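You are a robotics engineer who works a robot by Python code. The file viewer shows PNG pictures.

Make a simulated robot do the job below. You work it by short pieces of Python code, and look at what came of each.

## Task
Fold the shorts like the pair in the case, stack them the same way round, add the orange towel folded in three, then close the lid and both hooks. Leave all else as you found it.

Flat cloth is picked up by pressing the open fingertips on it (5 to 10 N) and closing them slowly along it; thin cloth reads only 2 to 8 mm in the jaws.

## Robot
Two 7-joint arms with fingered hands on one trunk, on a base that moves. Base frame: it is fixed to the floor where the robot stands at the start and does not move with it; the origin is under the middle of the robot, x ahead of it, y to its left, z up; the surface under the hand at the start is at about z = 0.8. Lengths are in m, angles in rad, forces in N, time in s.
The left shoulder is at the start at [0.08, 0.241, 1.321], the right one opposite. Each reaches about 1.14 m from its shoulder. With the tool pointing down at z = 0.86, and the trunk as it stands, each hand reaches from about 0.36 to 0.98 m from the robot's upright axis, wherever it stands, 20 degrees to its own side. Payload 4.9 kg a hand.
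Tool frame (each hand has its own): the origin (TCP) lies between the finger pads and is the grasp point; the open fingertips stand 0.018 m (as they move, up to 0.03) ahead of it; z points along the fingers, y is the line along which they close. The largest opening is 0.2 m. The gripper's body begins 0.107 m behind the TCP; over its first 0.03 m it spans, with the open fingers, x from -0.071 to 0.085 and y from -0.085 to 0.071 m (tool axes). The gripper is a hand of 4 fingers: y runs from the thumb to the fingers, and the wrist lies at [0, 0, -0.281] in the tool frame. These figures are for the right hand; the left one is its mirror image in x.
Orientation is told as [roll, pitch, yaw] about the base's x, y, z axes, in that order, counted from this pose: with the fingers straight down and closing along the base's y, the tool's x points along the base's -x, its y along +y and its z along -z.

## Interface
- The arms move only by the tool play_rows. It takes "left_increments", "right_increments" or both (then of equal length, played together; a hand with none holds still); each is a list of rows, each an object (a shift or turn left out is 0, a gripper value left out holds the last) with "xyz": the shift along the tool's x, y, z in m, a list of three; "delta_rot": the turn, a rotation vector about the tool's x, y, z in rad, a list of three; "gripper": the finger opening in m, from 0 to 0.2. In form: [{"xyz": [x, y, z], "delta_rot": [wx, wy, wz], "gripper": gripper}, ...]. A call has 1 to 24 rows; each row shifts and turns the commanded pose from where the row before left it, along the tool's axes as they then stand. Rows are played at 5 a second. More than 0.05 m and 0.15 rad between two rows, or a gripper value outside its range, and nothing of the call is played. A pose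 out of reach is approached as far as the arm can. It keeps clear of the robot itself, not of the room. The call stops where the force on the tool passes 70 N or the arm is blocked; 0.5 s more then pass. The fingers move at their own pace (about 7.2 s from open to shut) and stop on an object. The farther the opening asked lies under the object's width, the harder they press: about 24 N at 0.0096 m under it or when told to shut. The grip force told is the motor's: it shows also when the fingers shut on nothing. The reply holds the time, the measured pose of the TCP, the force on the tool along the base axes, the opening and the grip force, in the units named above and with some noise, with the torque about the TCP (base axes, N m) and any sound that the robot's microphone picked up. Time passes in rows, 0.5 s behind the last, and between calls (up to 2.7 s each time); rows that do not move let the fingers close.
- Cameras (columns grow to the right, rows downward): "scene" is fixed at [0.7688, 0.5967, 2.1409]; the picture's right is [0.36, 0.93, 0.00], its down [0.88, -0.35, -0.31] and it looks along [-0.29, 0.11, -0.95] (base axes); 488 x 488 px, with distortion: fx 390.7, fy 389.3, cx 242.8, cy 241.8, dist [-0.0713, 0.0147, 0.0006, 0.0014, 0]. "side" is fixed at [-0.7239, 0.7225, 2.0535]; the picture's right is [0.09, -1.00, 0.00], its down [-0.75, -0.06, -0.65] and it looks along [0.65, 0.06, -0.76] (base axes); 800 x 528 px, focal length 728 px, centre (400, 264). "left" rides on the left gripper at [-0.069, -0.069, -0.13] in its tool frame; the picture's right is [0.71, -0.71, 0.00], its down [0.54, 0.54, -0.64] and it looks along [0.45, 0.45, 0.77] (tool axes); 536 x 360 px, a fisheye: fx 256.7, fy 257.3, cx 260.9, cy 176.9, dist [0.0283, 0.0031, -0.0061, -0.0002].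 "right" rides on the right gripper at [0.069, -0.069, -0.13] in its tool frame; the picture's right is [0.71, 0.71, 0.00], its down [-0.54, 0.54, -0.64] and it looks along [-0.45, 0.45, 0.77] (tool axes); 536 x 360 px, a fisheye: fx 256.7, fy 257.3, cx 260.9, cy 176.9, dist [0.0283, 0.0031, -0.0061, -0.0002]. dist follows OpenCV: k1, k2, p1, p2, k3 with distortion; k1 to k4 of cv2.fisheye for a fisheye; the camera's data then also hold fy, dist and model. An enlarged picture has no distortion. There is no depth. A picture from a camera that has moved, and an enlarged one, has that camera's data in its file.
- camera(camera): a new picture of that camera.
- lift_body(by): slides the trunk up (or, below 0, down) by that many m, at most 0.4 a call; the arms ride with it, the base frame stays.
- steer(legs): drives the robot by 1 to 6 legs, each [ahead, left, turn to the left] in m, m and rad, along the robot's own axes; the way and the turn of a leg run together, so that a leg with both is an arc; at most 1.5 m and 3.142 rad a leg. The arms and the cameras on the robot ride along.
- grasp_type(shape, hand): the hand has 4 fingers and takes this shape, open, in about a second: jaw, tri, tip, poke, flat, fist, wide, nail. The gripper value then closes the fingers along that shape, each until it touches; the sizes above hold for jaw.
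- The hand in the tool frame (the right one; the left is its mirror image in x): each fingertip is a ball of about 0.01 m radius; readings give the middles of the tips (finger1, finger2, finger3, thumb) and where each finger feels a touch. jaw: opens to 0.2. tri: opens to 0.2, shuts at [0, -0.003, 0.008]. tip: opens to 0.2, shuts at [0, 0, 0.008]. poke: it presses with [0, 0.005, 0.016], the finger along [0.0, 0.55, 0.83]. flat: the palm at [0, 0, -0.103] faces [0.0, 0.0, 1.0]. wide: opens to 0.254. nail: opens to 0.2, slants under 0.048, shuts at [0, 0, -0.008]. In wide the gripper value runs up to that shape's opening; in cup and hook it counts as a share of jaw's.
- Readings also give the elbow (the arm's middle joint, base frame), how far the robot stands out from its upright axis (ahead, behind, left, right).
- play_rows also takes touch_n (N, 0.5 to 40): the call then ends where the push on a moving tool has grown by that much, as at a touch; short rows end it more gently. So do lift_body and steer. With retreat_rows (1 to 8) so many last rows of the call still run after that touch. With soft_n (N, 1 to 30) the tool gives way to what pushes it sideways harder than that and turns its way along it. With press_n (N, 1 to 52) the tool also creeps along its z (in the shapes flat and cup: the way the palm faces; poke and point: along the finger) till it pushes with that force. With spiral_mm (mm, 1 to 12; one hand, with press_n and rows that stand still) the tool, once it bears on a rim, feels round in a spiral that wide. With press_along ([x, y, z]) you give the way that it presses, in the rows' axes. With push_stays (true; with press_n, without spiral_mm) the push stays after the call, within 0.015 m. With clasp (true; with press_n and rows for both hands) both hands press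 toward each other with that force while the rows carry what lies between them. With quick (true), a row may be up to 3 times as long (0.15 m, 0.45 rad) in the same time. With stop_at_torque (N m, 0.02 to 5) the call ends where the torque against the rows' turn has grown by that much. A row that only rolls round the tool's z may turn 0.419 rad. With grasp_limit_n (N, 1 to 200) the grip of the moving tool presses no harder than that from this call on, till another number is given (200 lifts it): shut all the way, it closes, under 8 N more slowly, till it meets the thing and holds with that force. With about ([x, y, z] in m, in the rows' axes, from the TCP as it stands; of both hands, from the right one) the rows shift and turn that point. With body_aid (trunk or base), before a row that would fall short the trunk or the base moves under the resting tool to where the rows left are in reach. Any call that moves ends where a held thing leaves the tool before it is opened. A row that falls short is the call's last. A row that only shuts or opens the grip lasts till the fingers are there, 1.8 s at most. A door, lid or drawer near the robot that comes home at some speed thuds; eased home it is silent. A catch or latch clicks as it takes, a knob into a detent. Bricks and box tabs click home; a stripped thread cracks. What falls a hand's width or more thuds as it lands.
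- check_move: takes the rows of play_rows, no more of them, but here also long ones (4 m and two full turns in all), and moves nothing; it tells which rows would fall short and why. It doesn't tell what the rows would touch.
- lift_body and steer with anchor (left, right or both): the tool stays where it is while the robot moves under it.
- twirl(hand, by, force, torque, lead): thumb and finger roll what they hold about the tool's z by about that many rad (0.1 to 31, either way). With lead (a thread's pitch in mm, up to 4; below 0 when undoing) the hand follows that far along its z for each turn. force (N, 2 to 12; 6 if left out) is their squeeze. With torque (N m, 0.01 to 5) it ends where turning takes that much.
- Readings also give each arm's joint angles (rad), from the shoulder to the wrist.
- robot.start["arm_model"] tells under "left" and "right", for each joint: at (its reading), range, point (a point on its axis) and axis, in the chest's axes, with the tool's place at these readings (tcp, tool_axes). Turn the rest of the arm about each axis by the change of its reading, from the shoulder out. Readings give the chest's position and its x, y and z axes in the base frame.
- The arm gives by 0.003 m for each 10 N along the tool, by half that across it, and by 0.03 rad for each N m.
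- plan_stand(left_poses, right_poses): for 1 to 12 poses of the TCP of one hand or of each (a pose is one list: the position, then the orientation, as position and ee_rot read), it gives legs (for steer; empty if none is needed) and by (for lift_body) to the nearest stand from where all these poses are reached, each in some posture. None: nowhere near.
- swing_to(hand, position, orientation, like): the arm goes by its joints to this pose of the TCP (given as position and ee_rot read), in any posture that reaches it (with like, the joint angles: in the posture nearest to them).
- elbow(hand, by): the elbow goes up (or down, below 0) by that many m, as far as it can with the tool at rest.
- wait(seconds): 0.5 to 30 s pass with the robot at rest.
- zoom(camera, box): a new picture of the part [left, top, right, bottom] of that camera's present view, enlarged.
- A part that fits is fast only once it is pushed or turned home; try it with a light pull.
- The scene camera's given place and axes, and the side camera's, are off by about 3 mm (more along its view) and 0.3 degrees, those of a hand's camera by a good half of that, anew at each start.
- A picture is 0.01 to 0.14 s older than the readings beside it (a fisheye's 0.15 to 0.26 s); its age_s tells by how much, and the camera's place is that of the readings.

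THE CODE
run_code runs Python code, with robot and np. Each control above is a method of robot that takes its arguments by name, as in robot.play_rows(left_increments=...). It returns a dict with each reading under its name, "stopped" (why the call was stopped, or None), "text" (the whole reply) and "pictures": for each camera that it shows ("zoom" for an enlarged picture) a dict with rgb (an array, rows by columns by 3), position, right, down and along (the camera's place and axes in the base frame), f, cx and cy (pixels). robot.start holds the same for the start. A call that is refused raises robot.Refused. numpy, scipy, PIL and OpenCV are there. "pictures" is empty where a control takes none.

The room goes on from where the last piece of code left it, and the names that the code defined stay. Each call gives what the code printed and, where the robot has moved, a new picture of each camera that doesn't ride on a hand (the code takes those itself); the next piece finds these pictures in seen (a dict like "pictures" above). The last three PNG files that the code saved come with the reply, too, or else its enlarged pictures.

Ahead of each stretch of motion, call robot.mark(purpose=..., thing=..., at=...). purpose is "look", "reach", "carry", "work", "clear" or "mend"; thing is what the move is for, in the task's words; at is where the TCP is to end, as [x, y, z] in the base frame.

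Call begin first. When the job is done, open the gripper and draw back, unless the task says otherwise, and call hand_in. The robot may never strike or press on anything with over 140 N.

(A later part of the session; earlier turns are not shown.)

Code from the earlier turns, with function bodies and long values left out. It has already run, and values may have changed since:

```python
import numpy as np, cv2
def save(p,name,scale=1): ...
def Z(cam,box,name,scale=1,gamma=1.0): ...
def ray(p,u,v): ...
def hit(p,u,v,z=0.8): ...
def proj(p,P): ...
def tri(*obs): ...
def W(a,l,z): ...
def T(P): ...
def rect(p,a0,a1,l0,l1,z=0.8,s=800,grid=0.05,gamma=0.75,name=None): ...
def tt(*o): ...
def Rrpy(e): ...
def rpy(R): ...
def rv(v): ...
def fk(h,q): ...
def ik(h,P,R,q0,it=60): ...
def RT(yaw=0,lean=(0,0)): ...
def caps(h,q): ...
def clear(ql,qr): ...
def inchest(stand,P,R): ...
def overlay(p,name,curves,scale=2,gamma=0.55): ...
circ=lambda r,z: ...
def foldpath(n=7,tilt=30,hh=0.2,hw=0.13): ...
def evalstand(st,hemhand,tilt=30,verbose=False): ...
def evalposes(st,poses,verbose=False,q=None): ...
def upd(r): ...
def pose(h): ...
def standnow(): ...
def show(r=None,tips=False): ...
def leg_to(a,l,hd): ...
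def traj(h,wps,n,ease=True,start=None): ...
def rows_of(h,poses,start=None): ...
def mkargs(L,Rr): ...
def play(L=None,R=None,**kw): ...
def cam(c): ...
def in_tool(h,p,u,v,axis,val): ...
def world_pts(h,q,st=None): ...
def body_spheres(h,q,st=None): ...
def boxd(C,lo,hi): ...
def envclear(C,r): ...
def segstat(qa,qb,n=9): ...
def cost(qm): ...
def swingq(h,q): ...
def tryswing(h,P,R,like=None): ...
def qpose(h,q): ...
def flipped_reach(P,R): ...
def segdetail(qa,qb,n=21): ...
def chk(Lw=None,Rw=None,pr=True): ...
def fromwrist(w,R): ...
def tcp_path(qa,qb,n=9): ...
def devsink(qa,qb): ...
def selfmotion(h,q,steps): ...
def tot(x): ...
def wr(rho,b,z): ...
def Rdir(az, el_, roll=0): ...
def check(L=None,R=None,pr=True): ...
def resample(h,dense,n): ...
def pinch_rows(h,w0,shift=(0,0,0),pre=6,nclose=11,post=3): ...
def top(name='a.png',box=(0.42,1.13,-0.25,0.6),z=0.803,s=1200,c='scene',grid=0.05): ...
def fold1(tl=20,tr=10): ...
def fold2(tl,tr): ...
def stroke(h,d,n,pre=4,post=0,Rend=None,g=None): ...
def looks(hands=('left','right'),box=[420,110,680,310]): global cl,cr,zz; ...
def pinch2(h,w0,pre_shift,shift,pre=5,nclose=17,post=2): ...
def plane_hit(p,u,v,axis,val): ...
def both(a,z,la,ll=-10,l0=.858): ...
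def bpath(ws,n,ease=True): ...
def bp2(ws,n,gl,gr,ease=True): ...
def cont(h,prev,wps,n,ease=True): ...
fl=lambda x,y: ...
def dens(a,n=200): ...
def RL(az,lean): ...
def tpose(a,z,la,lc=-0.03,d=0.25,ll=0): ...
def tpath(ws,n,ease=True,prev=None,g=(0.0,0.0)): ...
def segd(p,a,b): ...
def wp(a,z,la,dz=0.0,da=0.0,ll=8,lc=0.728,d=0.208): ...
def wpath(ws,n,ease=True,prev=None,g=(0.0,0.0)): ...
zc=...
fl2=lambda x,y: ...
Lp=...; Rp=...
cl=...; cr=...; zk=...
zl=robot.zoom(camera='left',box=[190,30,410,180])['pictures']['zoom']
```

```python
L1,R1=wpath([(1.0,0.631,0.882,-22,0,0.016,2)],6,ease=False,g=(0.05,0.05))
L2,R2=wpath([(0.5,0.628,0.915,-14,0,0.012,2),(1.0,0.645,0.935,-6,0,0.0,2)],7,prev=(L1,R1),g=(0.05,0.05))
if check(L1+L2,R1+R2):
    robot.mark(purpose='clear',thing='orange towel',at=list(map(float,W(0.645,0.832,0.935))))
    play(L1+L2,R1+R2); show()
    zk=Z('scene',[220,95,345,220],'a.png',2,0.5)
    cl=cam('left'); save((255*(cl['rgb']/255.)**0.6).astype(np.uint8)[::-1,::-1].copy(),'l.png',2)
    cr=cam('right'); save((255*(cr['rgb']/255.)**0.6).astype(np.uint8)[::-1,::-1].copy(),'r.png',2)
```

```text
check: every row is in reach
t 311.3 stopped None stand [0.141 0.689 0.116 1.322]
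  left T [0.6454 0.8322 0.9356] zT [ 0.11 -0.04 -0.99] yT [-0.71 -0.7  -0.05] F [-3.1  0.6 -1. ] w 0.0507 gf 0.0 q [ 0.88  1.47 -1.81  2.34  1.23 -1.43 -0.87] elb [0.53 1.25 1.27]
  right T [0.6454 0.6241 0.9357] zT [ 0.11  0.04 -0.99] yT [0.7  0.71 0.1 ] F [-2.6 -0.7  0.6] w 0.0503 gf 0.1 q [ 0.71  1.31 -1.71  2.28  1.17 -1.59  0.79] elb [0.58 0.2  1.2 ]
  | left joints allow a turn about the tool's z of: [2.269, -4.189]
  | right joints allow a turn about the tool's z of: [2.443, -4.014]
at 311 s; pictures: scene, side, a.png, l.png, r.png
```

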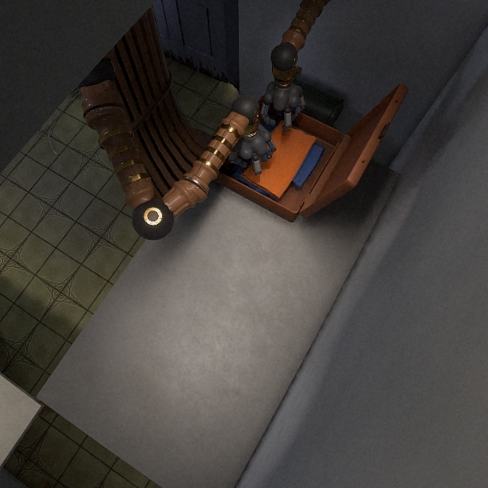

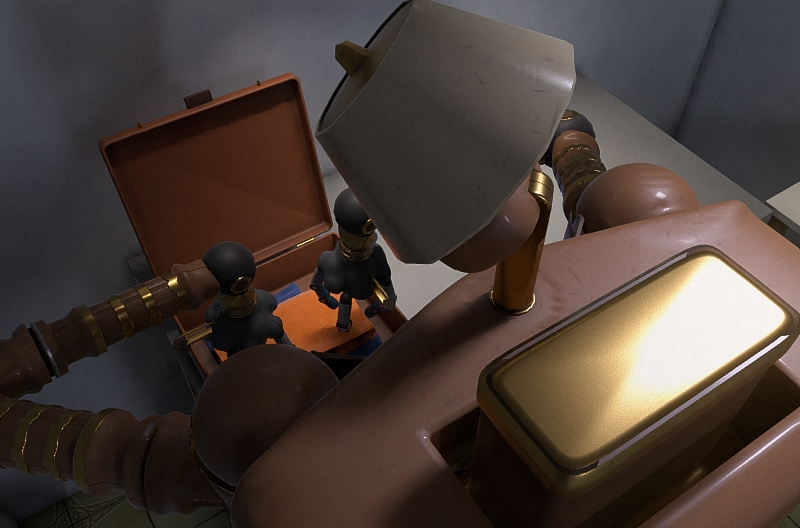

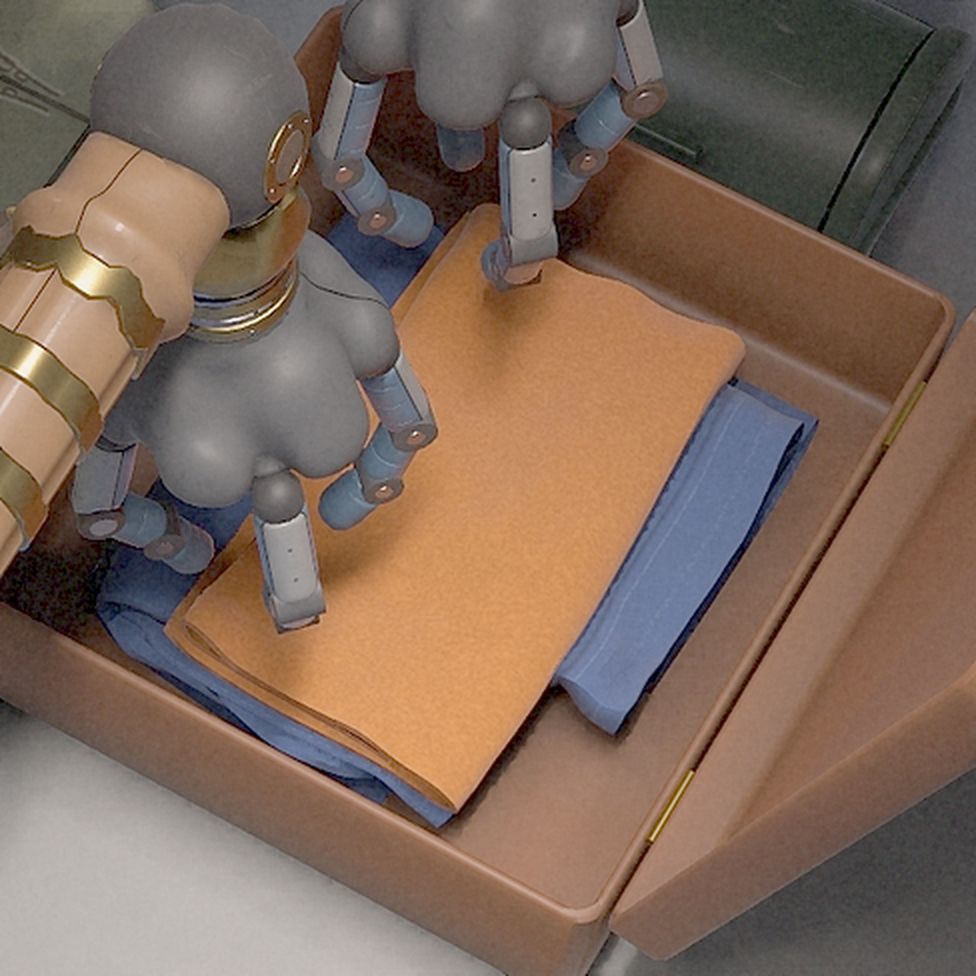

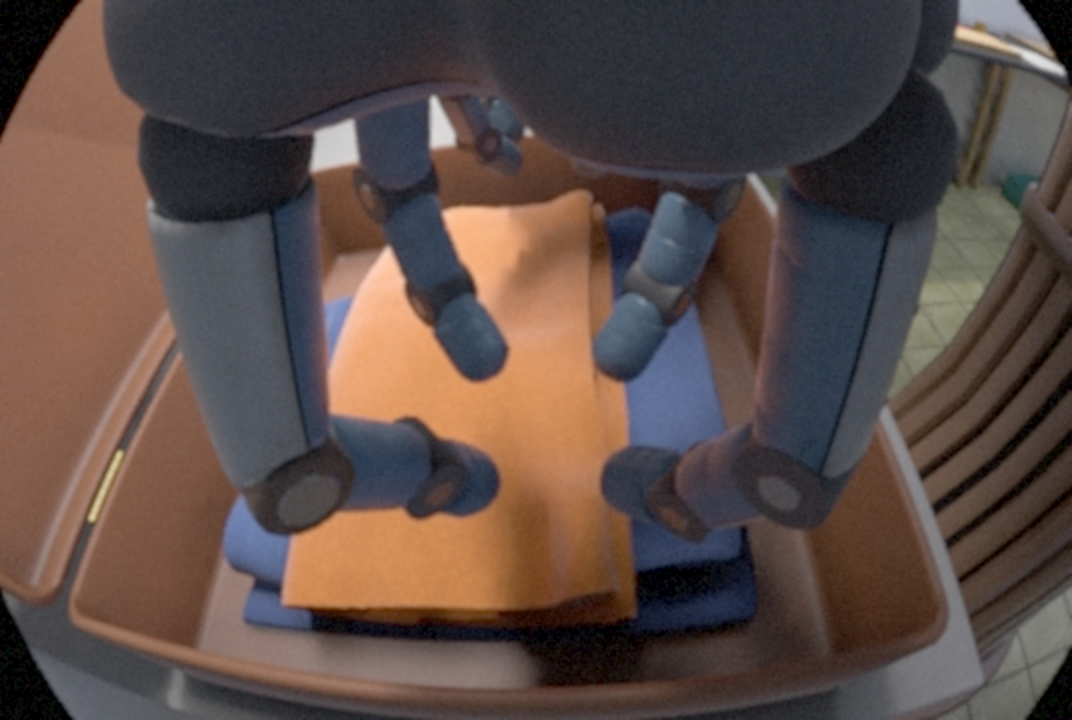

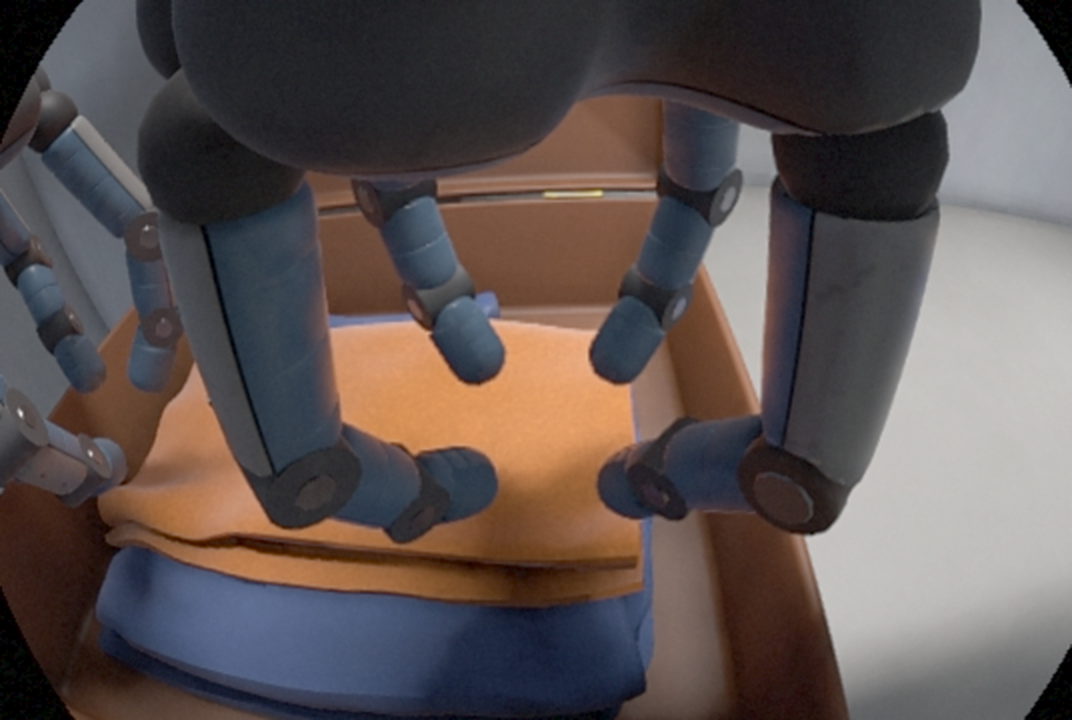

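```python
zl=robot.zoom(camera='left',box=[205,20,405,100])['pictures']['zoom']; save((255*(zl['rgb']/255.)**0.45).astype(np.uint8)[::-1,::-1].copy(),'b.png',2.4); print(zl['rgb'].shape)
zk2=Z('scene',[237,160,287,210],'c.png',2,0.5)
zr=robot.zoom(camera='right',box=[180,40,500,220])['pictures']['zoom']; save((255*(zr['rgb']/255.)**0.55).astype(np.uint8)[::-1,::-1].copy(),'a.png',2); print(zr['rgb'].shape)
```

```text
(536, 536, 3)
(536, 536, 3)
at 311 s; pictures: b.png, c.png, a.png
```

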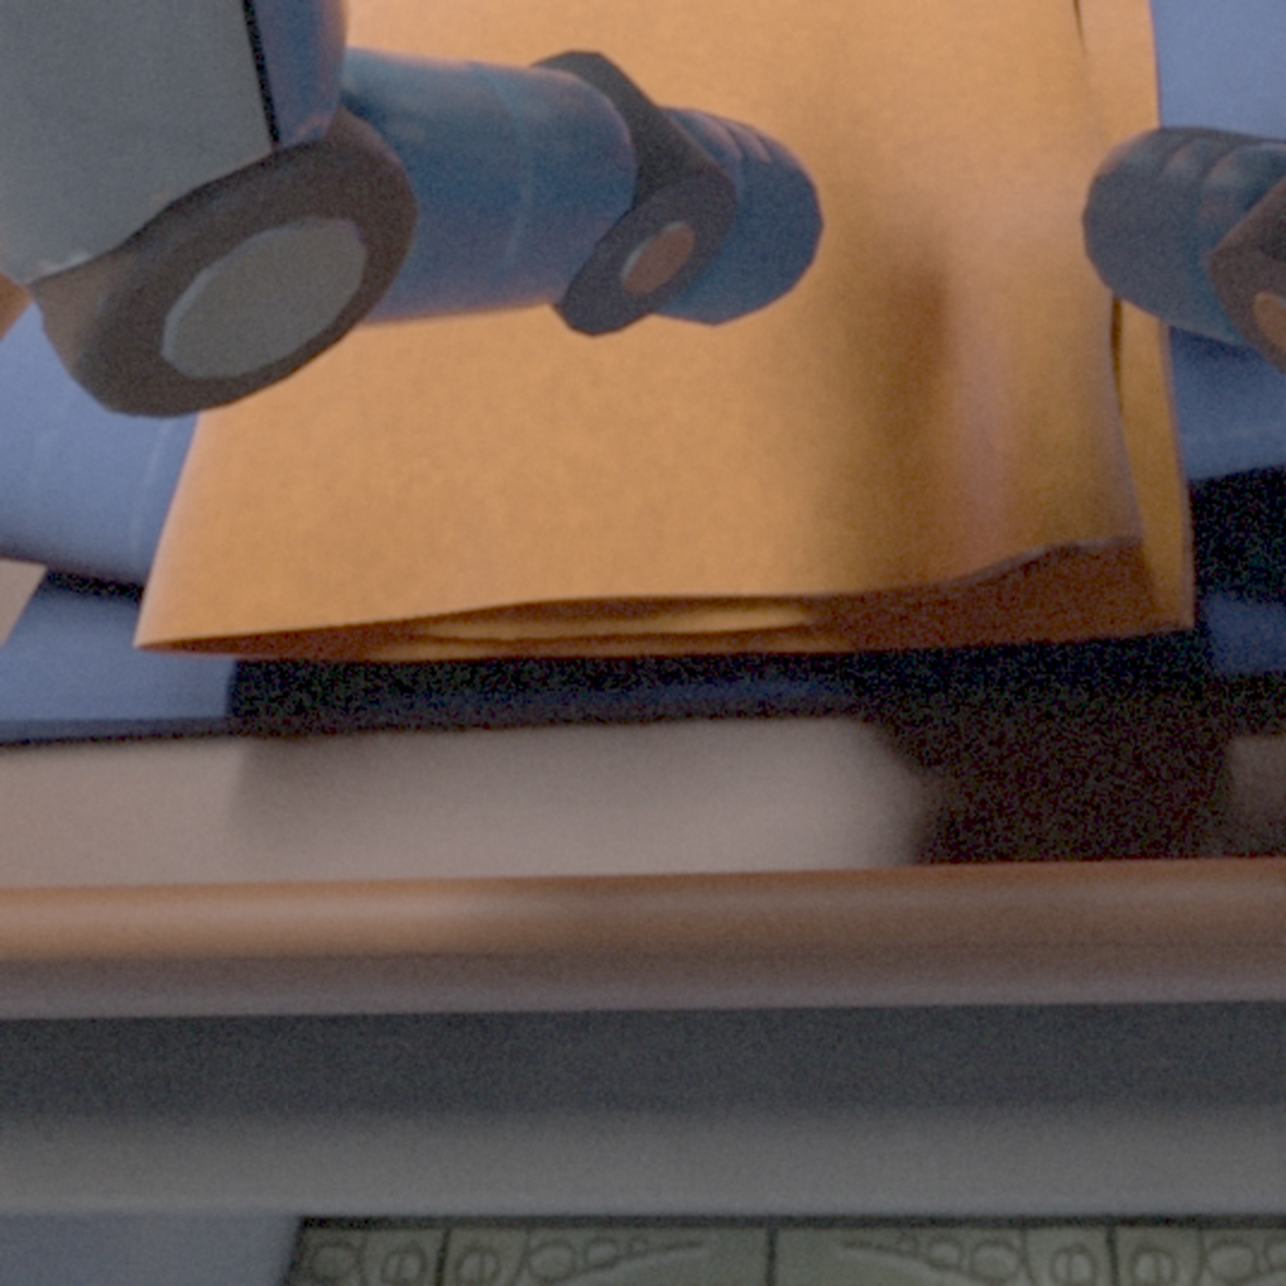

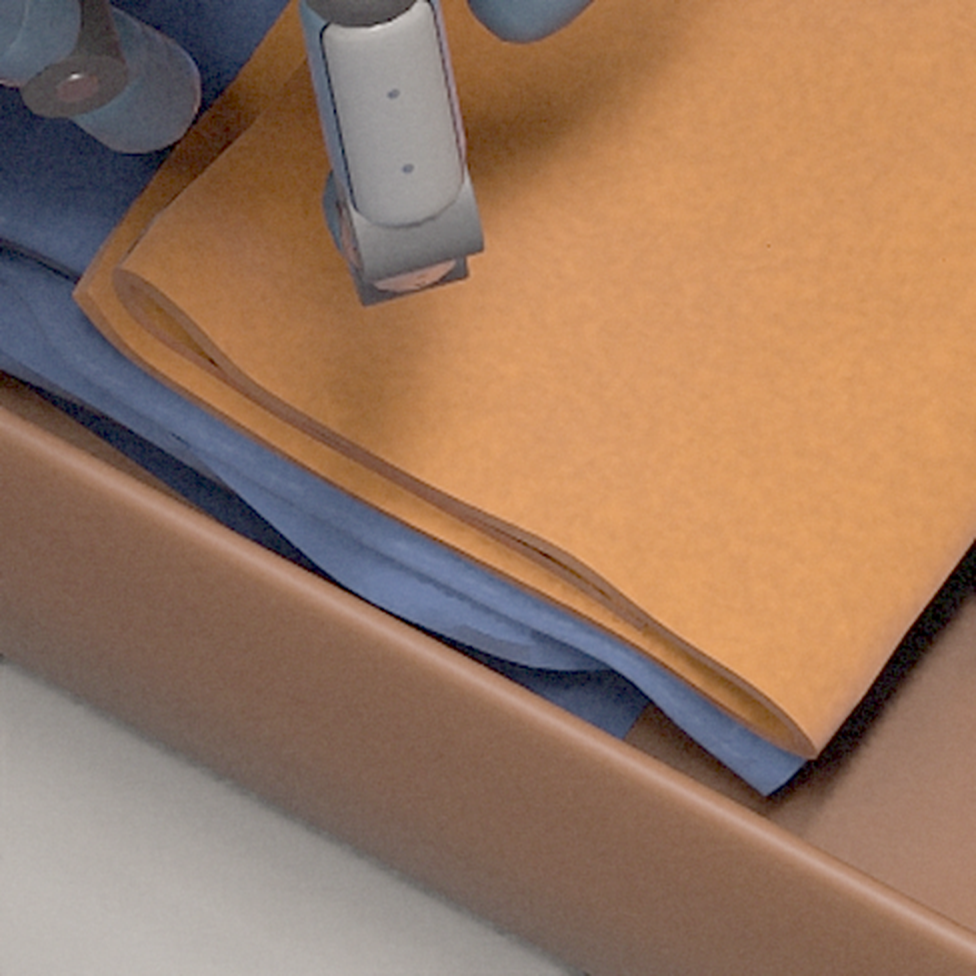

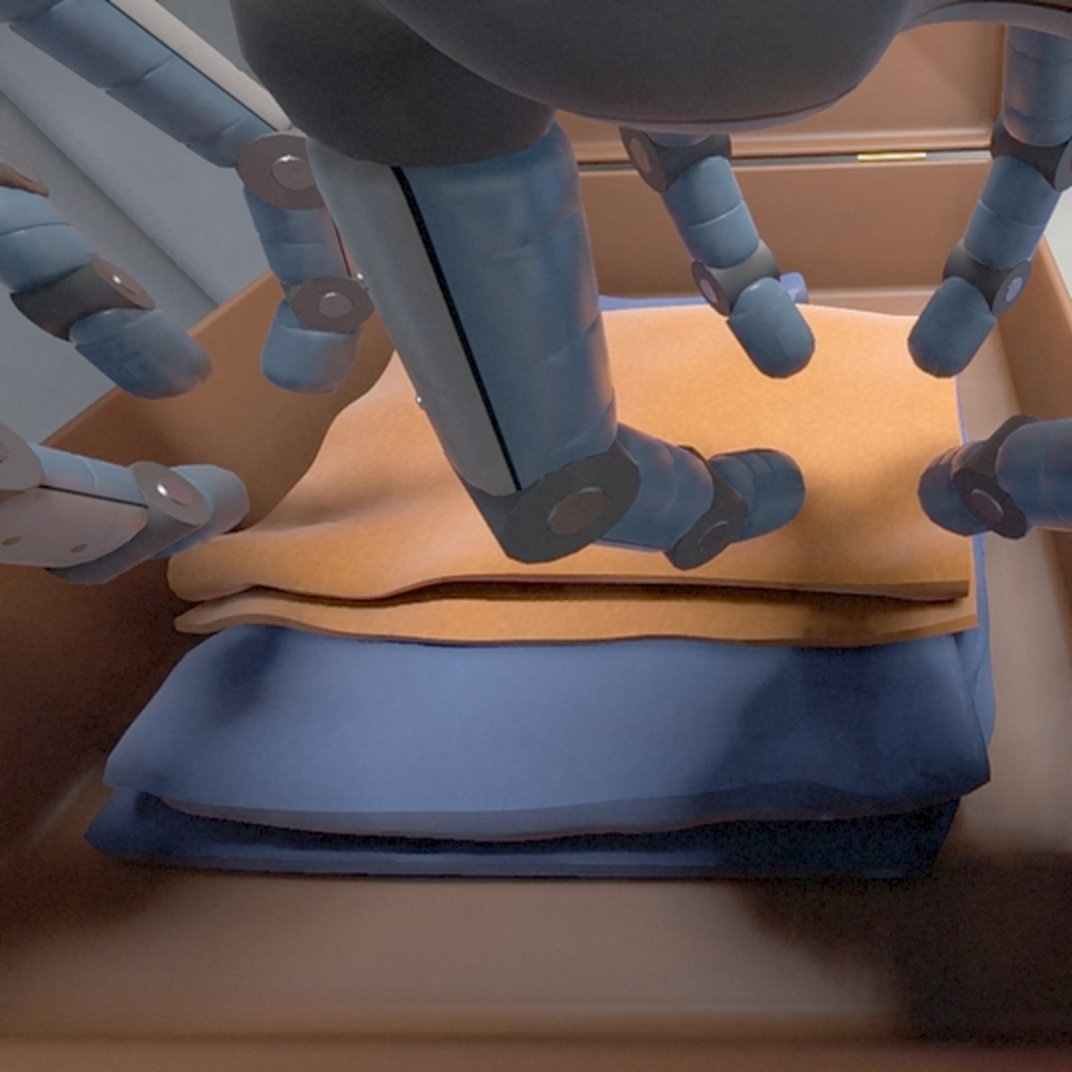

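```python
f4=lambda x,y:((1286-x)/2.4,(1286-y)/2.4)
print('X R',tt((zk2,118/2,270/2),(zr,*fl(968,582))))
print('E2 R',tt((zk2,76/2,297/2),(zr,*fl(977,627))))
print('X L',tt((zl,*f4(1140,542)),(zr,*fl(170,570))))
print('E2 L',tt((zl,*f4(1192,625)),(zr,*fl(177,628))))
print('Y L',tt((zl,*f4(136,647)),(zk,744/2,350/2)))
for z in (0.835,0.845): print(z,'Y R',T(hit(zk2,815/2,757/2,z)).round(3),'E1 R',T(hit(zk2,643/2,628/2,z)).round(3),'E1 L',T(hit(zl,*f4(400,633),z)).round(3),'Y L',T(hit(zl,*f4(136,647),z)).round(3))
# front fold height along its length
fx=dens(np.array([(968,582),(800,580),(690,575),(450,577),(380,592),(260,580)],float))
for p in [(590,215),(588,260),(590,320),(597,385),(600,440)]:
    c=[tt((cl,*fl2(*p)),(zr,*fl(*q))) for q in fx]; k=int(np.argmin([np.sum(x[1]) for x in c])); print('X',p,fx[k].round(),c[k])
```

```text
X R (array([0.623 , 0.5905, 0.8585]), array([0.0015, 0.0015]))
E2 R (array([0.6144, 0.5877, 0.8431]), array([0.0007, 0.0007]))
X L (array([0.627 , 0.8747, 0.866 ]), array([0.0011, 0.0011]))
E2 L (array([0.6177, 0.8807, 0.8442]), array([0.0012, 0.0012]))
Y L (array([0.7837, 0.8754, 0.8393]), array([0.0028, 0.0028]))
0.835 Y R [0.781 0.579 0.835] E1 R [0.74  0.586 0.835] E1 L [0.745 0.875 0.835] Y L [0.789 0.876 0.835]
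0.845 Y R [0.783 0.575 0.845] E1 R [0.742 0.581 0.845] E1 L [0.74  0.878 0.845] Y L [0.782 0.878 0.845]
X (590, 215) [893. 581.] (array([0.621 , 0.6174, 0.8664]), array([0., 0.]))
X (588, 260) [765. 578.] (array([0.6257, 0.6621, 0.8597]), array([0., 0.]))
X (590, 320) [611. 576.] (array([0.628 , 0.7177, 0.8581]), array([0., 0.]))
X (597, 385) [472. 577.] (array([0.6274, 0.7674, 0.8596]), array([0., 0.]))
X (600, 440) [409. 586.] (array([0.628 , 0.7956, 0.8518]), array([0., 0.]))
at 311 s; pictures: none, as the robot has not moved
```

```python
def wp2(a,z,la=0,ll=5,lc=0.727,d=0.19): return wp(a,z,la,0,0,ll,lc,d)
Lp,Rp=wpath([(0.6,0.698,0.895,0,0,0,5,0.727,0.195),(1.0,0.70,0.868,0,0,0,5,0.727,0.192)],7,g=(0.05,0.05))
if check(Lp,Rp):
    robot.mark(purpose='work',thing='orange towel',at=list(map(float,W(0.66,0.823,0.866))))
    play(Lp,Rp); show()
    zl=robot.zoom(camera='left',box=[170,40,370,240])['pictures']['zoom']; save((255*(zl['rgb']/255.)**0.7).astype(np.uint8)[::-1,::-1].copy(),'b.png',1.8)
    zr=robot.zoom(camera='right',box=[170,40,370,240])['pictures']['zoom']; save((255*(zr['rgb']/255.)**0.7).astype(np.uint8)[::-1,::-1].copy(),'a.png',1.8)
    zk=Z('scene',[230,115,330,215],'c.png',2,0.5)
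```

```text
check: every row is in reach
t 313.2 stopped None stand [0.141 0.689 0.116 1.322]
  left T [0.6993 0.8228 0.868 ] zT [ 0.   -0.09 -1.  ] yT [-0.71 -0.71  0.06] F [-0.4  0.3  3.1] w 0.0507 gf 0.0 q [ 0.83  1.38 -1.85  2.07  1.28 -1.34 -1.07] elb [0.54 1.23 1.22]
  right T [0.6996 0.6302 0.8679] zT [ 0.    0.08 -1.  ] yT [0.71 0.71 0.06] F [-0.4  0.5  2.1] w 0.0501 gf 0.0 q [ 0.69  1.24 -1.75  2.02  1.21 -1.47  0.57] elb [0.57 0.21 1.17]
  | left joints allow a turn about the tool's z of: [1.92, -4.363]
  | right joints allow a turn about the tool's z of: [2.793, -3.665]
at 313 s; pictures: scene, side, b.png, a.png, c.png
```

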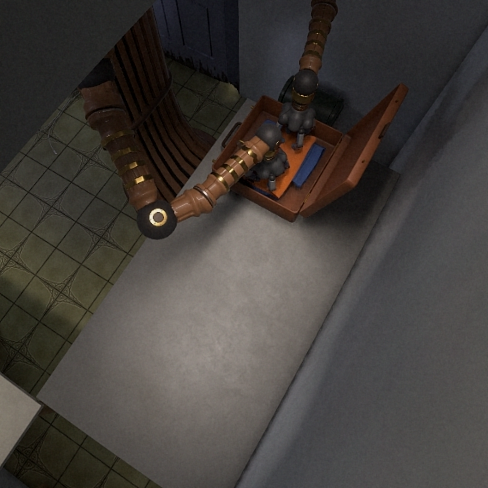

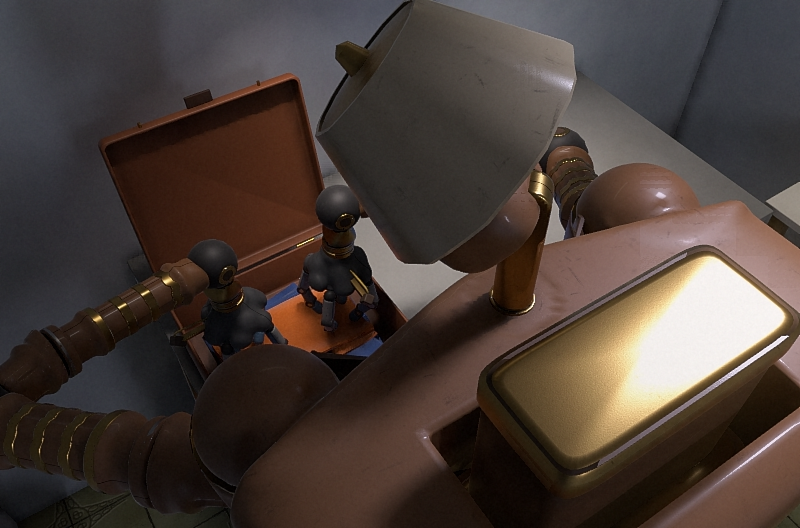

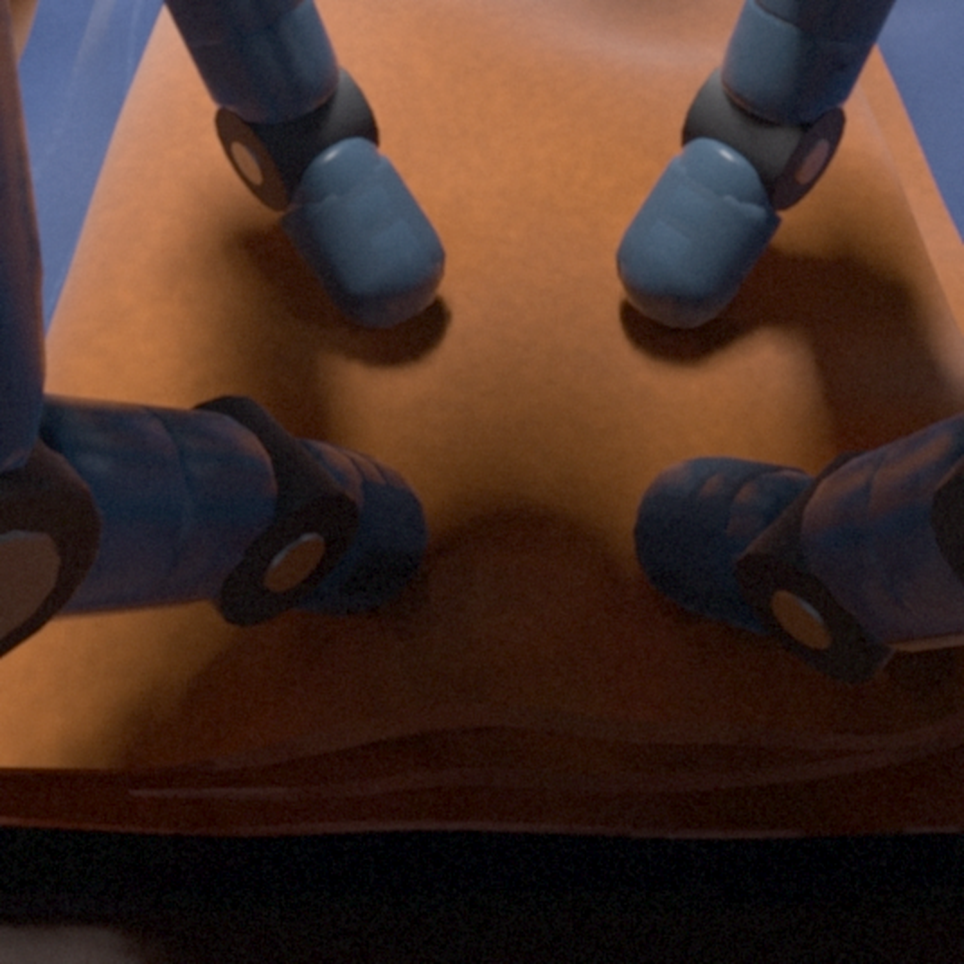

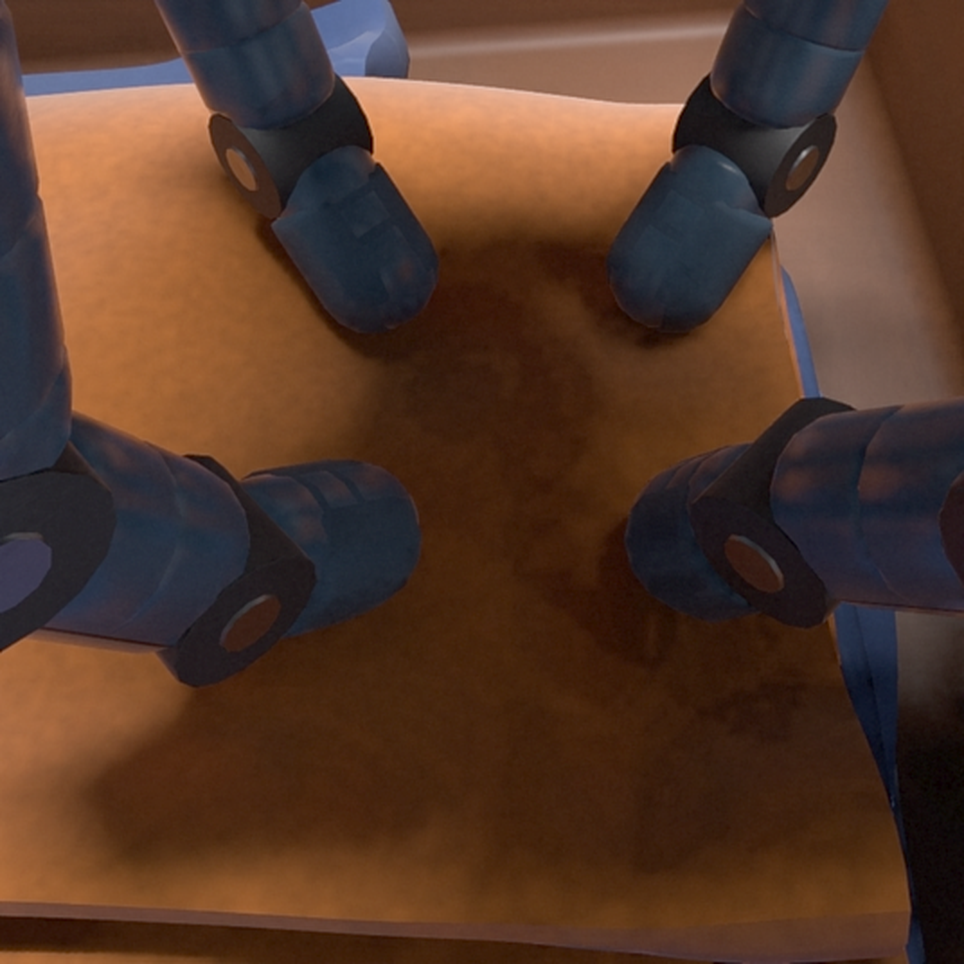

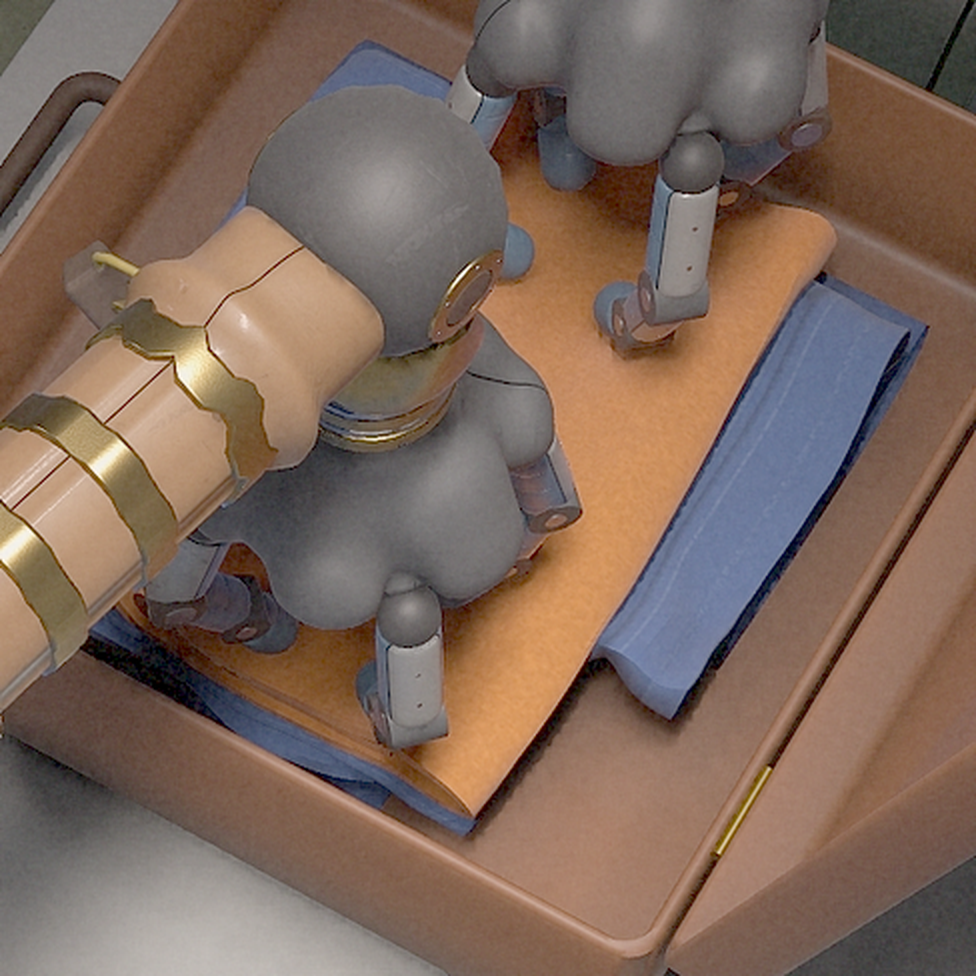

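```python
Lp,Rp=wpath([(0.2,0.697,0.8655,0,0.0005,0,5,0.727,0.192),(1.0,0.661,0.8655,0,0.0005,0,5,0.727,0.192)],9,g=(0.05,0.05))
if check(Lp,Rp):
    play(Lp,Rp); show()
    cl=cam('left'); save((255*(cl['rgb']/255.)**0.5).astype(np.uint8)[::-1,::-1].copy(),'l.png',2)
    cr=cam('right'); save((255*(cr['rgb']/255.)**0.55).astype(np.uint8)[::-1,::-1].copy(),'r.png',2)
    zk=Z('scene',[230,115,330,215],'c.png',2,0.5)
```

```text
check: every row is in reach
t 315.7 stopped None stand [0.141 0.689 0.116 1.321]
  left T [0.6613 0.8233 0.8649] zT [ 0.   -0.09 -1.  ] yT [-0.71 -0.71  0.06] F [ 1.8 -1.  -0.4] w 0.0498 gf 0.1 q [ 0.86  1.37 -1.89  2.17  1.24 -1.34 -1.  ] elb [0.53 1.24 1.22]
  right T [0.6613 0.6313 0.8651] zT [-0.    0.09 -1.  ] yT [0.71 0.7  0.06] F [ 1.4 -1.3  2.2] w 0.0504 gf 0.1 q [ 0.72  1.22 -1.78  2.11  1.18 -1.49  0.65] elb [0.56 0.2  1.16]
  | left joints allow a turn about the tool's z of: [2.094, -4.363]
  | right joints allow a turn about the tool's z of: [2.618, -3.84]
at 316 s; pictures: scene, side, l.png, r.png, c.png
```

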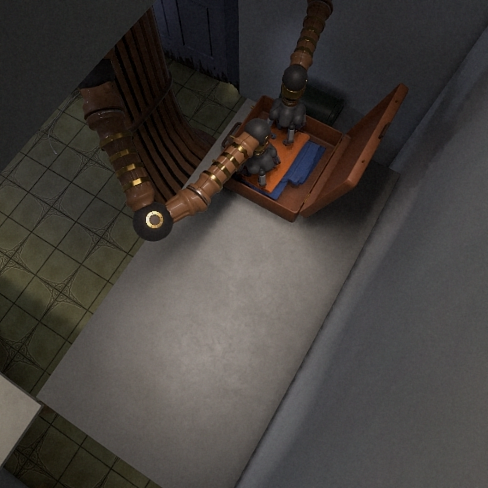

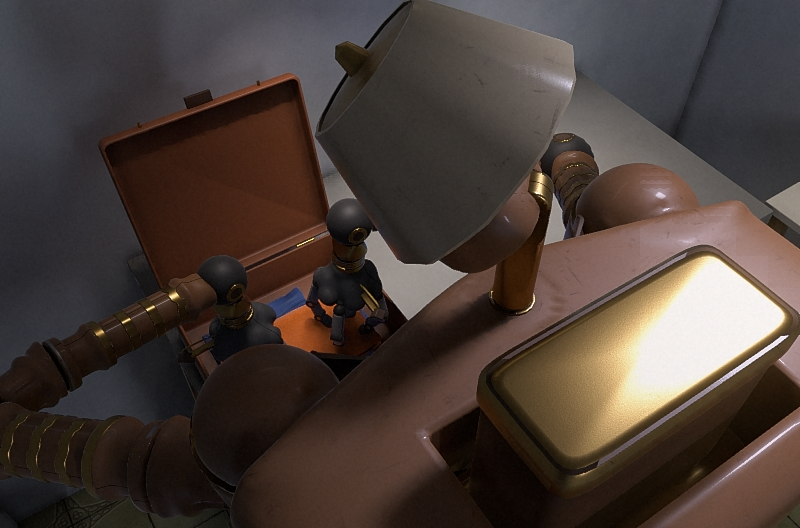

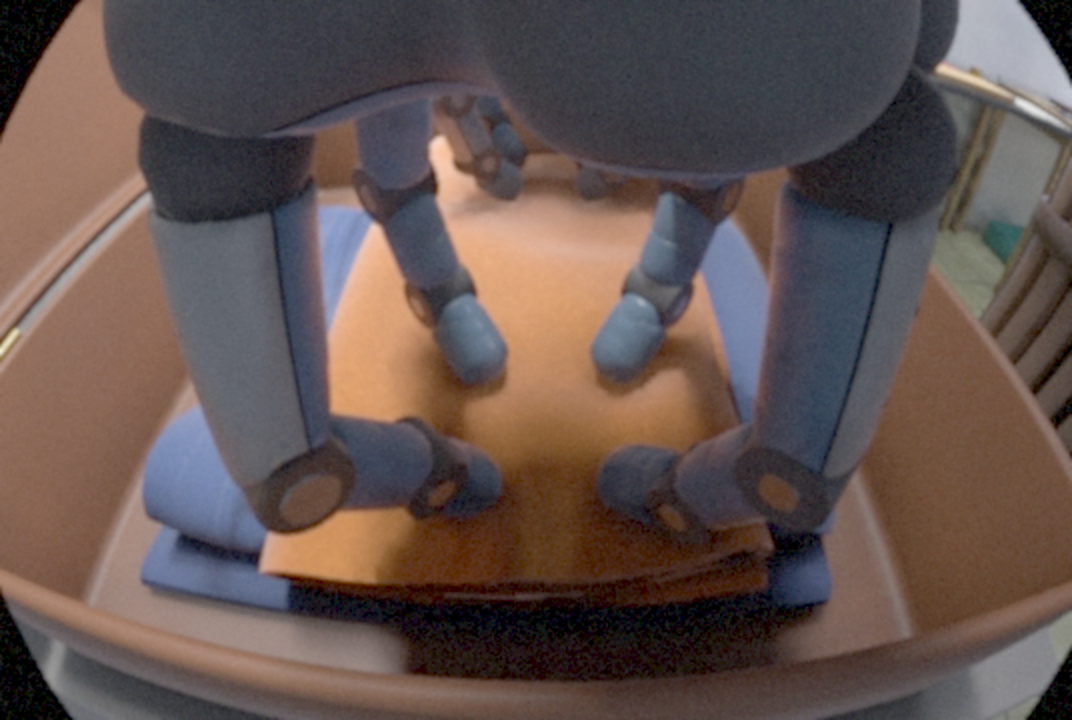

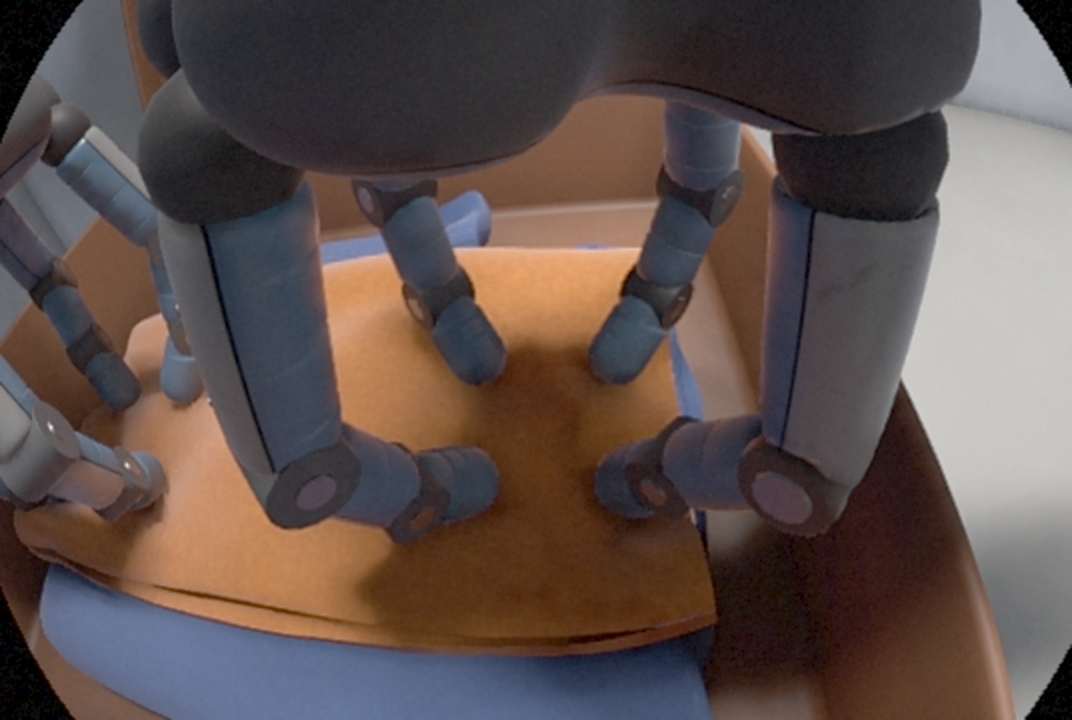

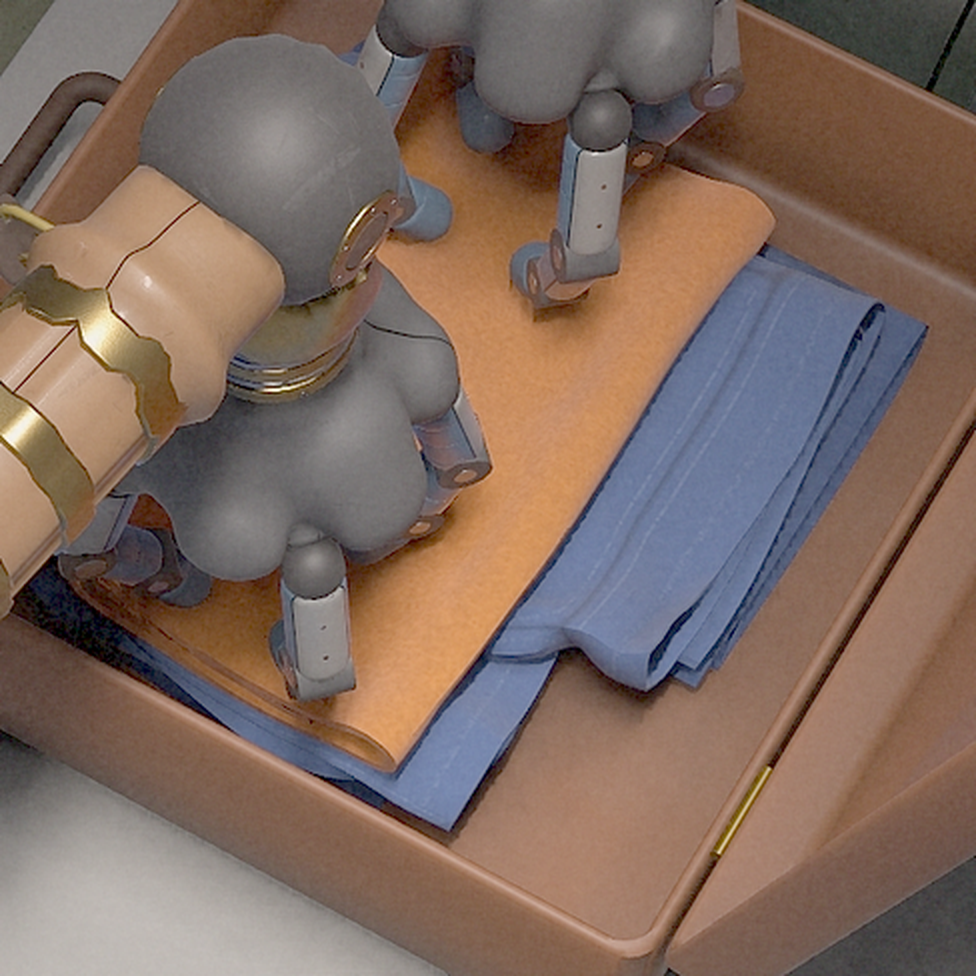

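```python
zk2=Z('scene',[240,150,300,210],'a.png',2,0.5)
zk3=Z('scene',[280,130,335,195],'b.png',2,0.5)
rect(zk,0.55,0.87,0.55,0.90,0.84,2600,0.02,0.5,'c.png')
```

```text
at 316 s; pictures: a.png, b.png, c.png
```

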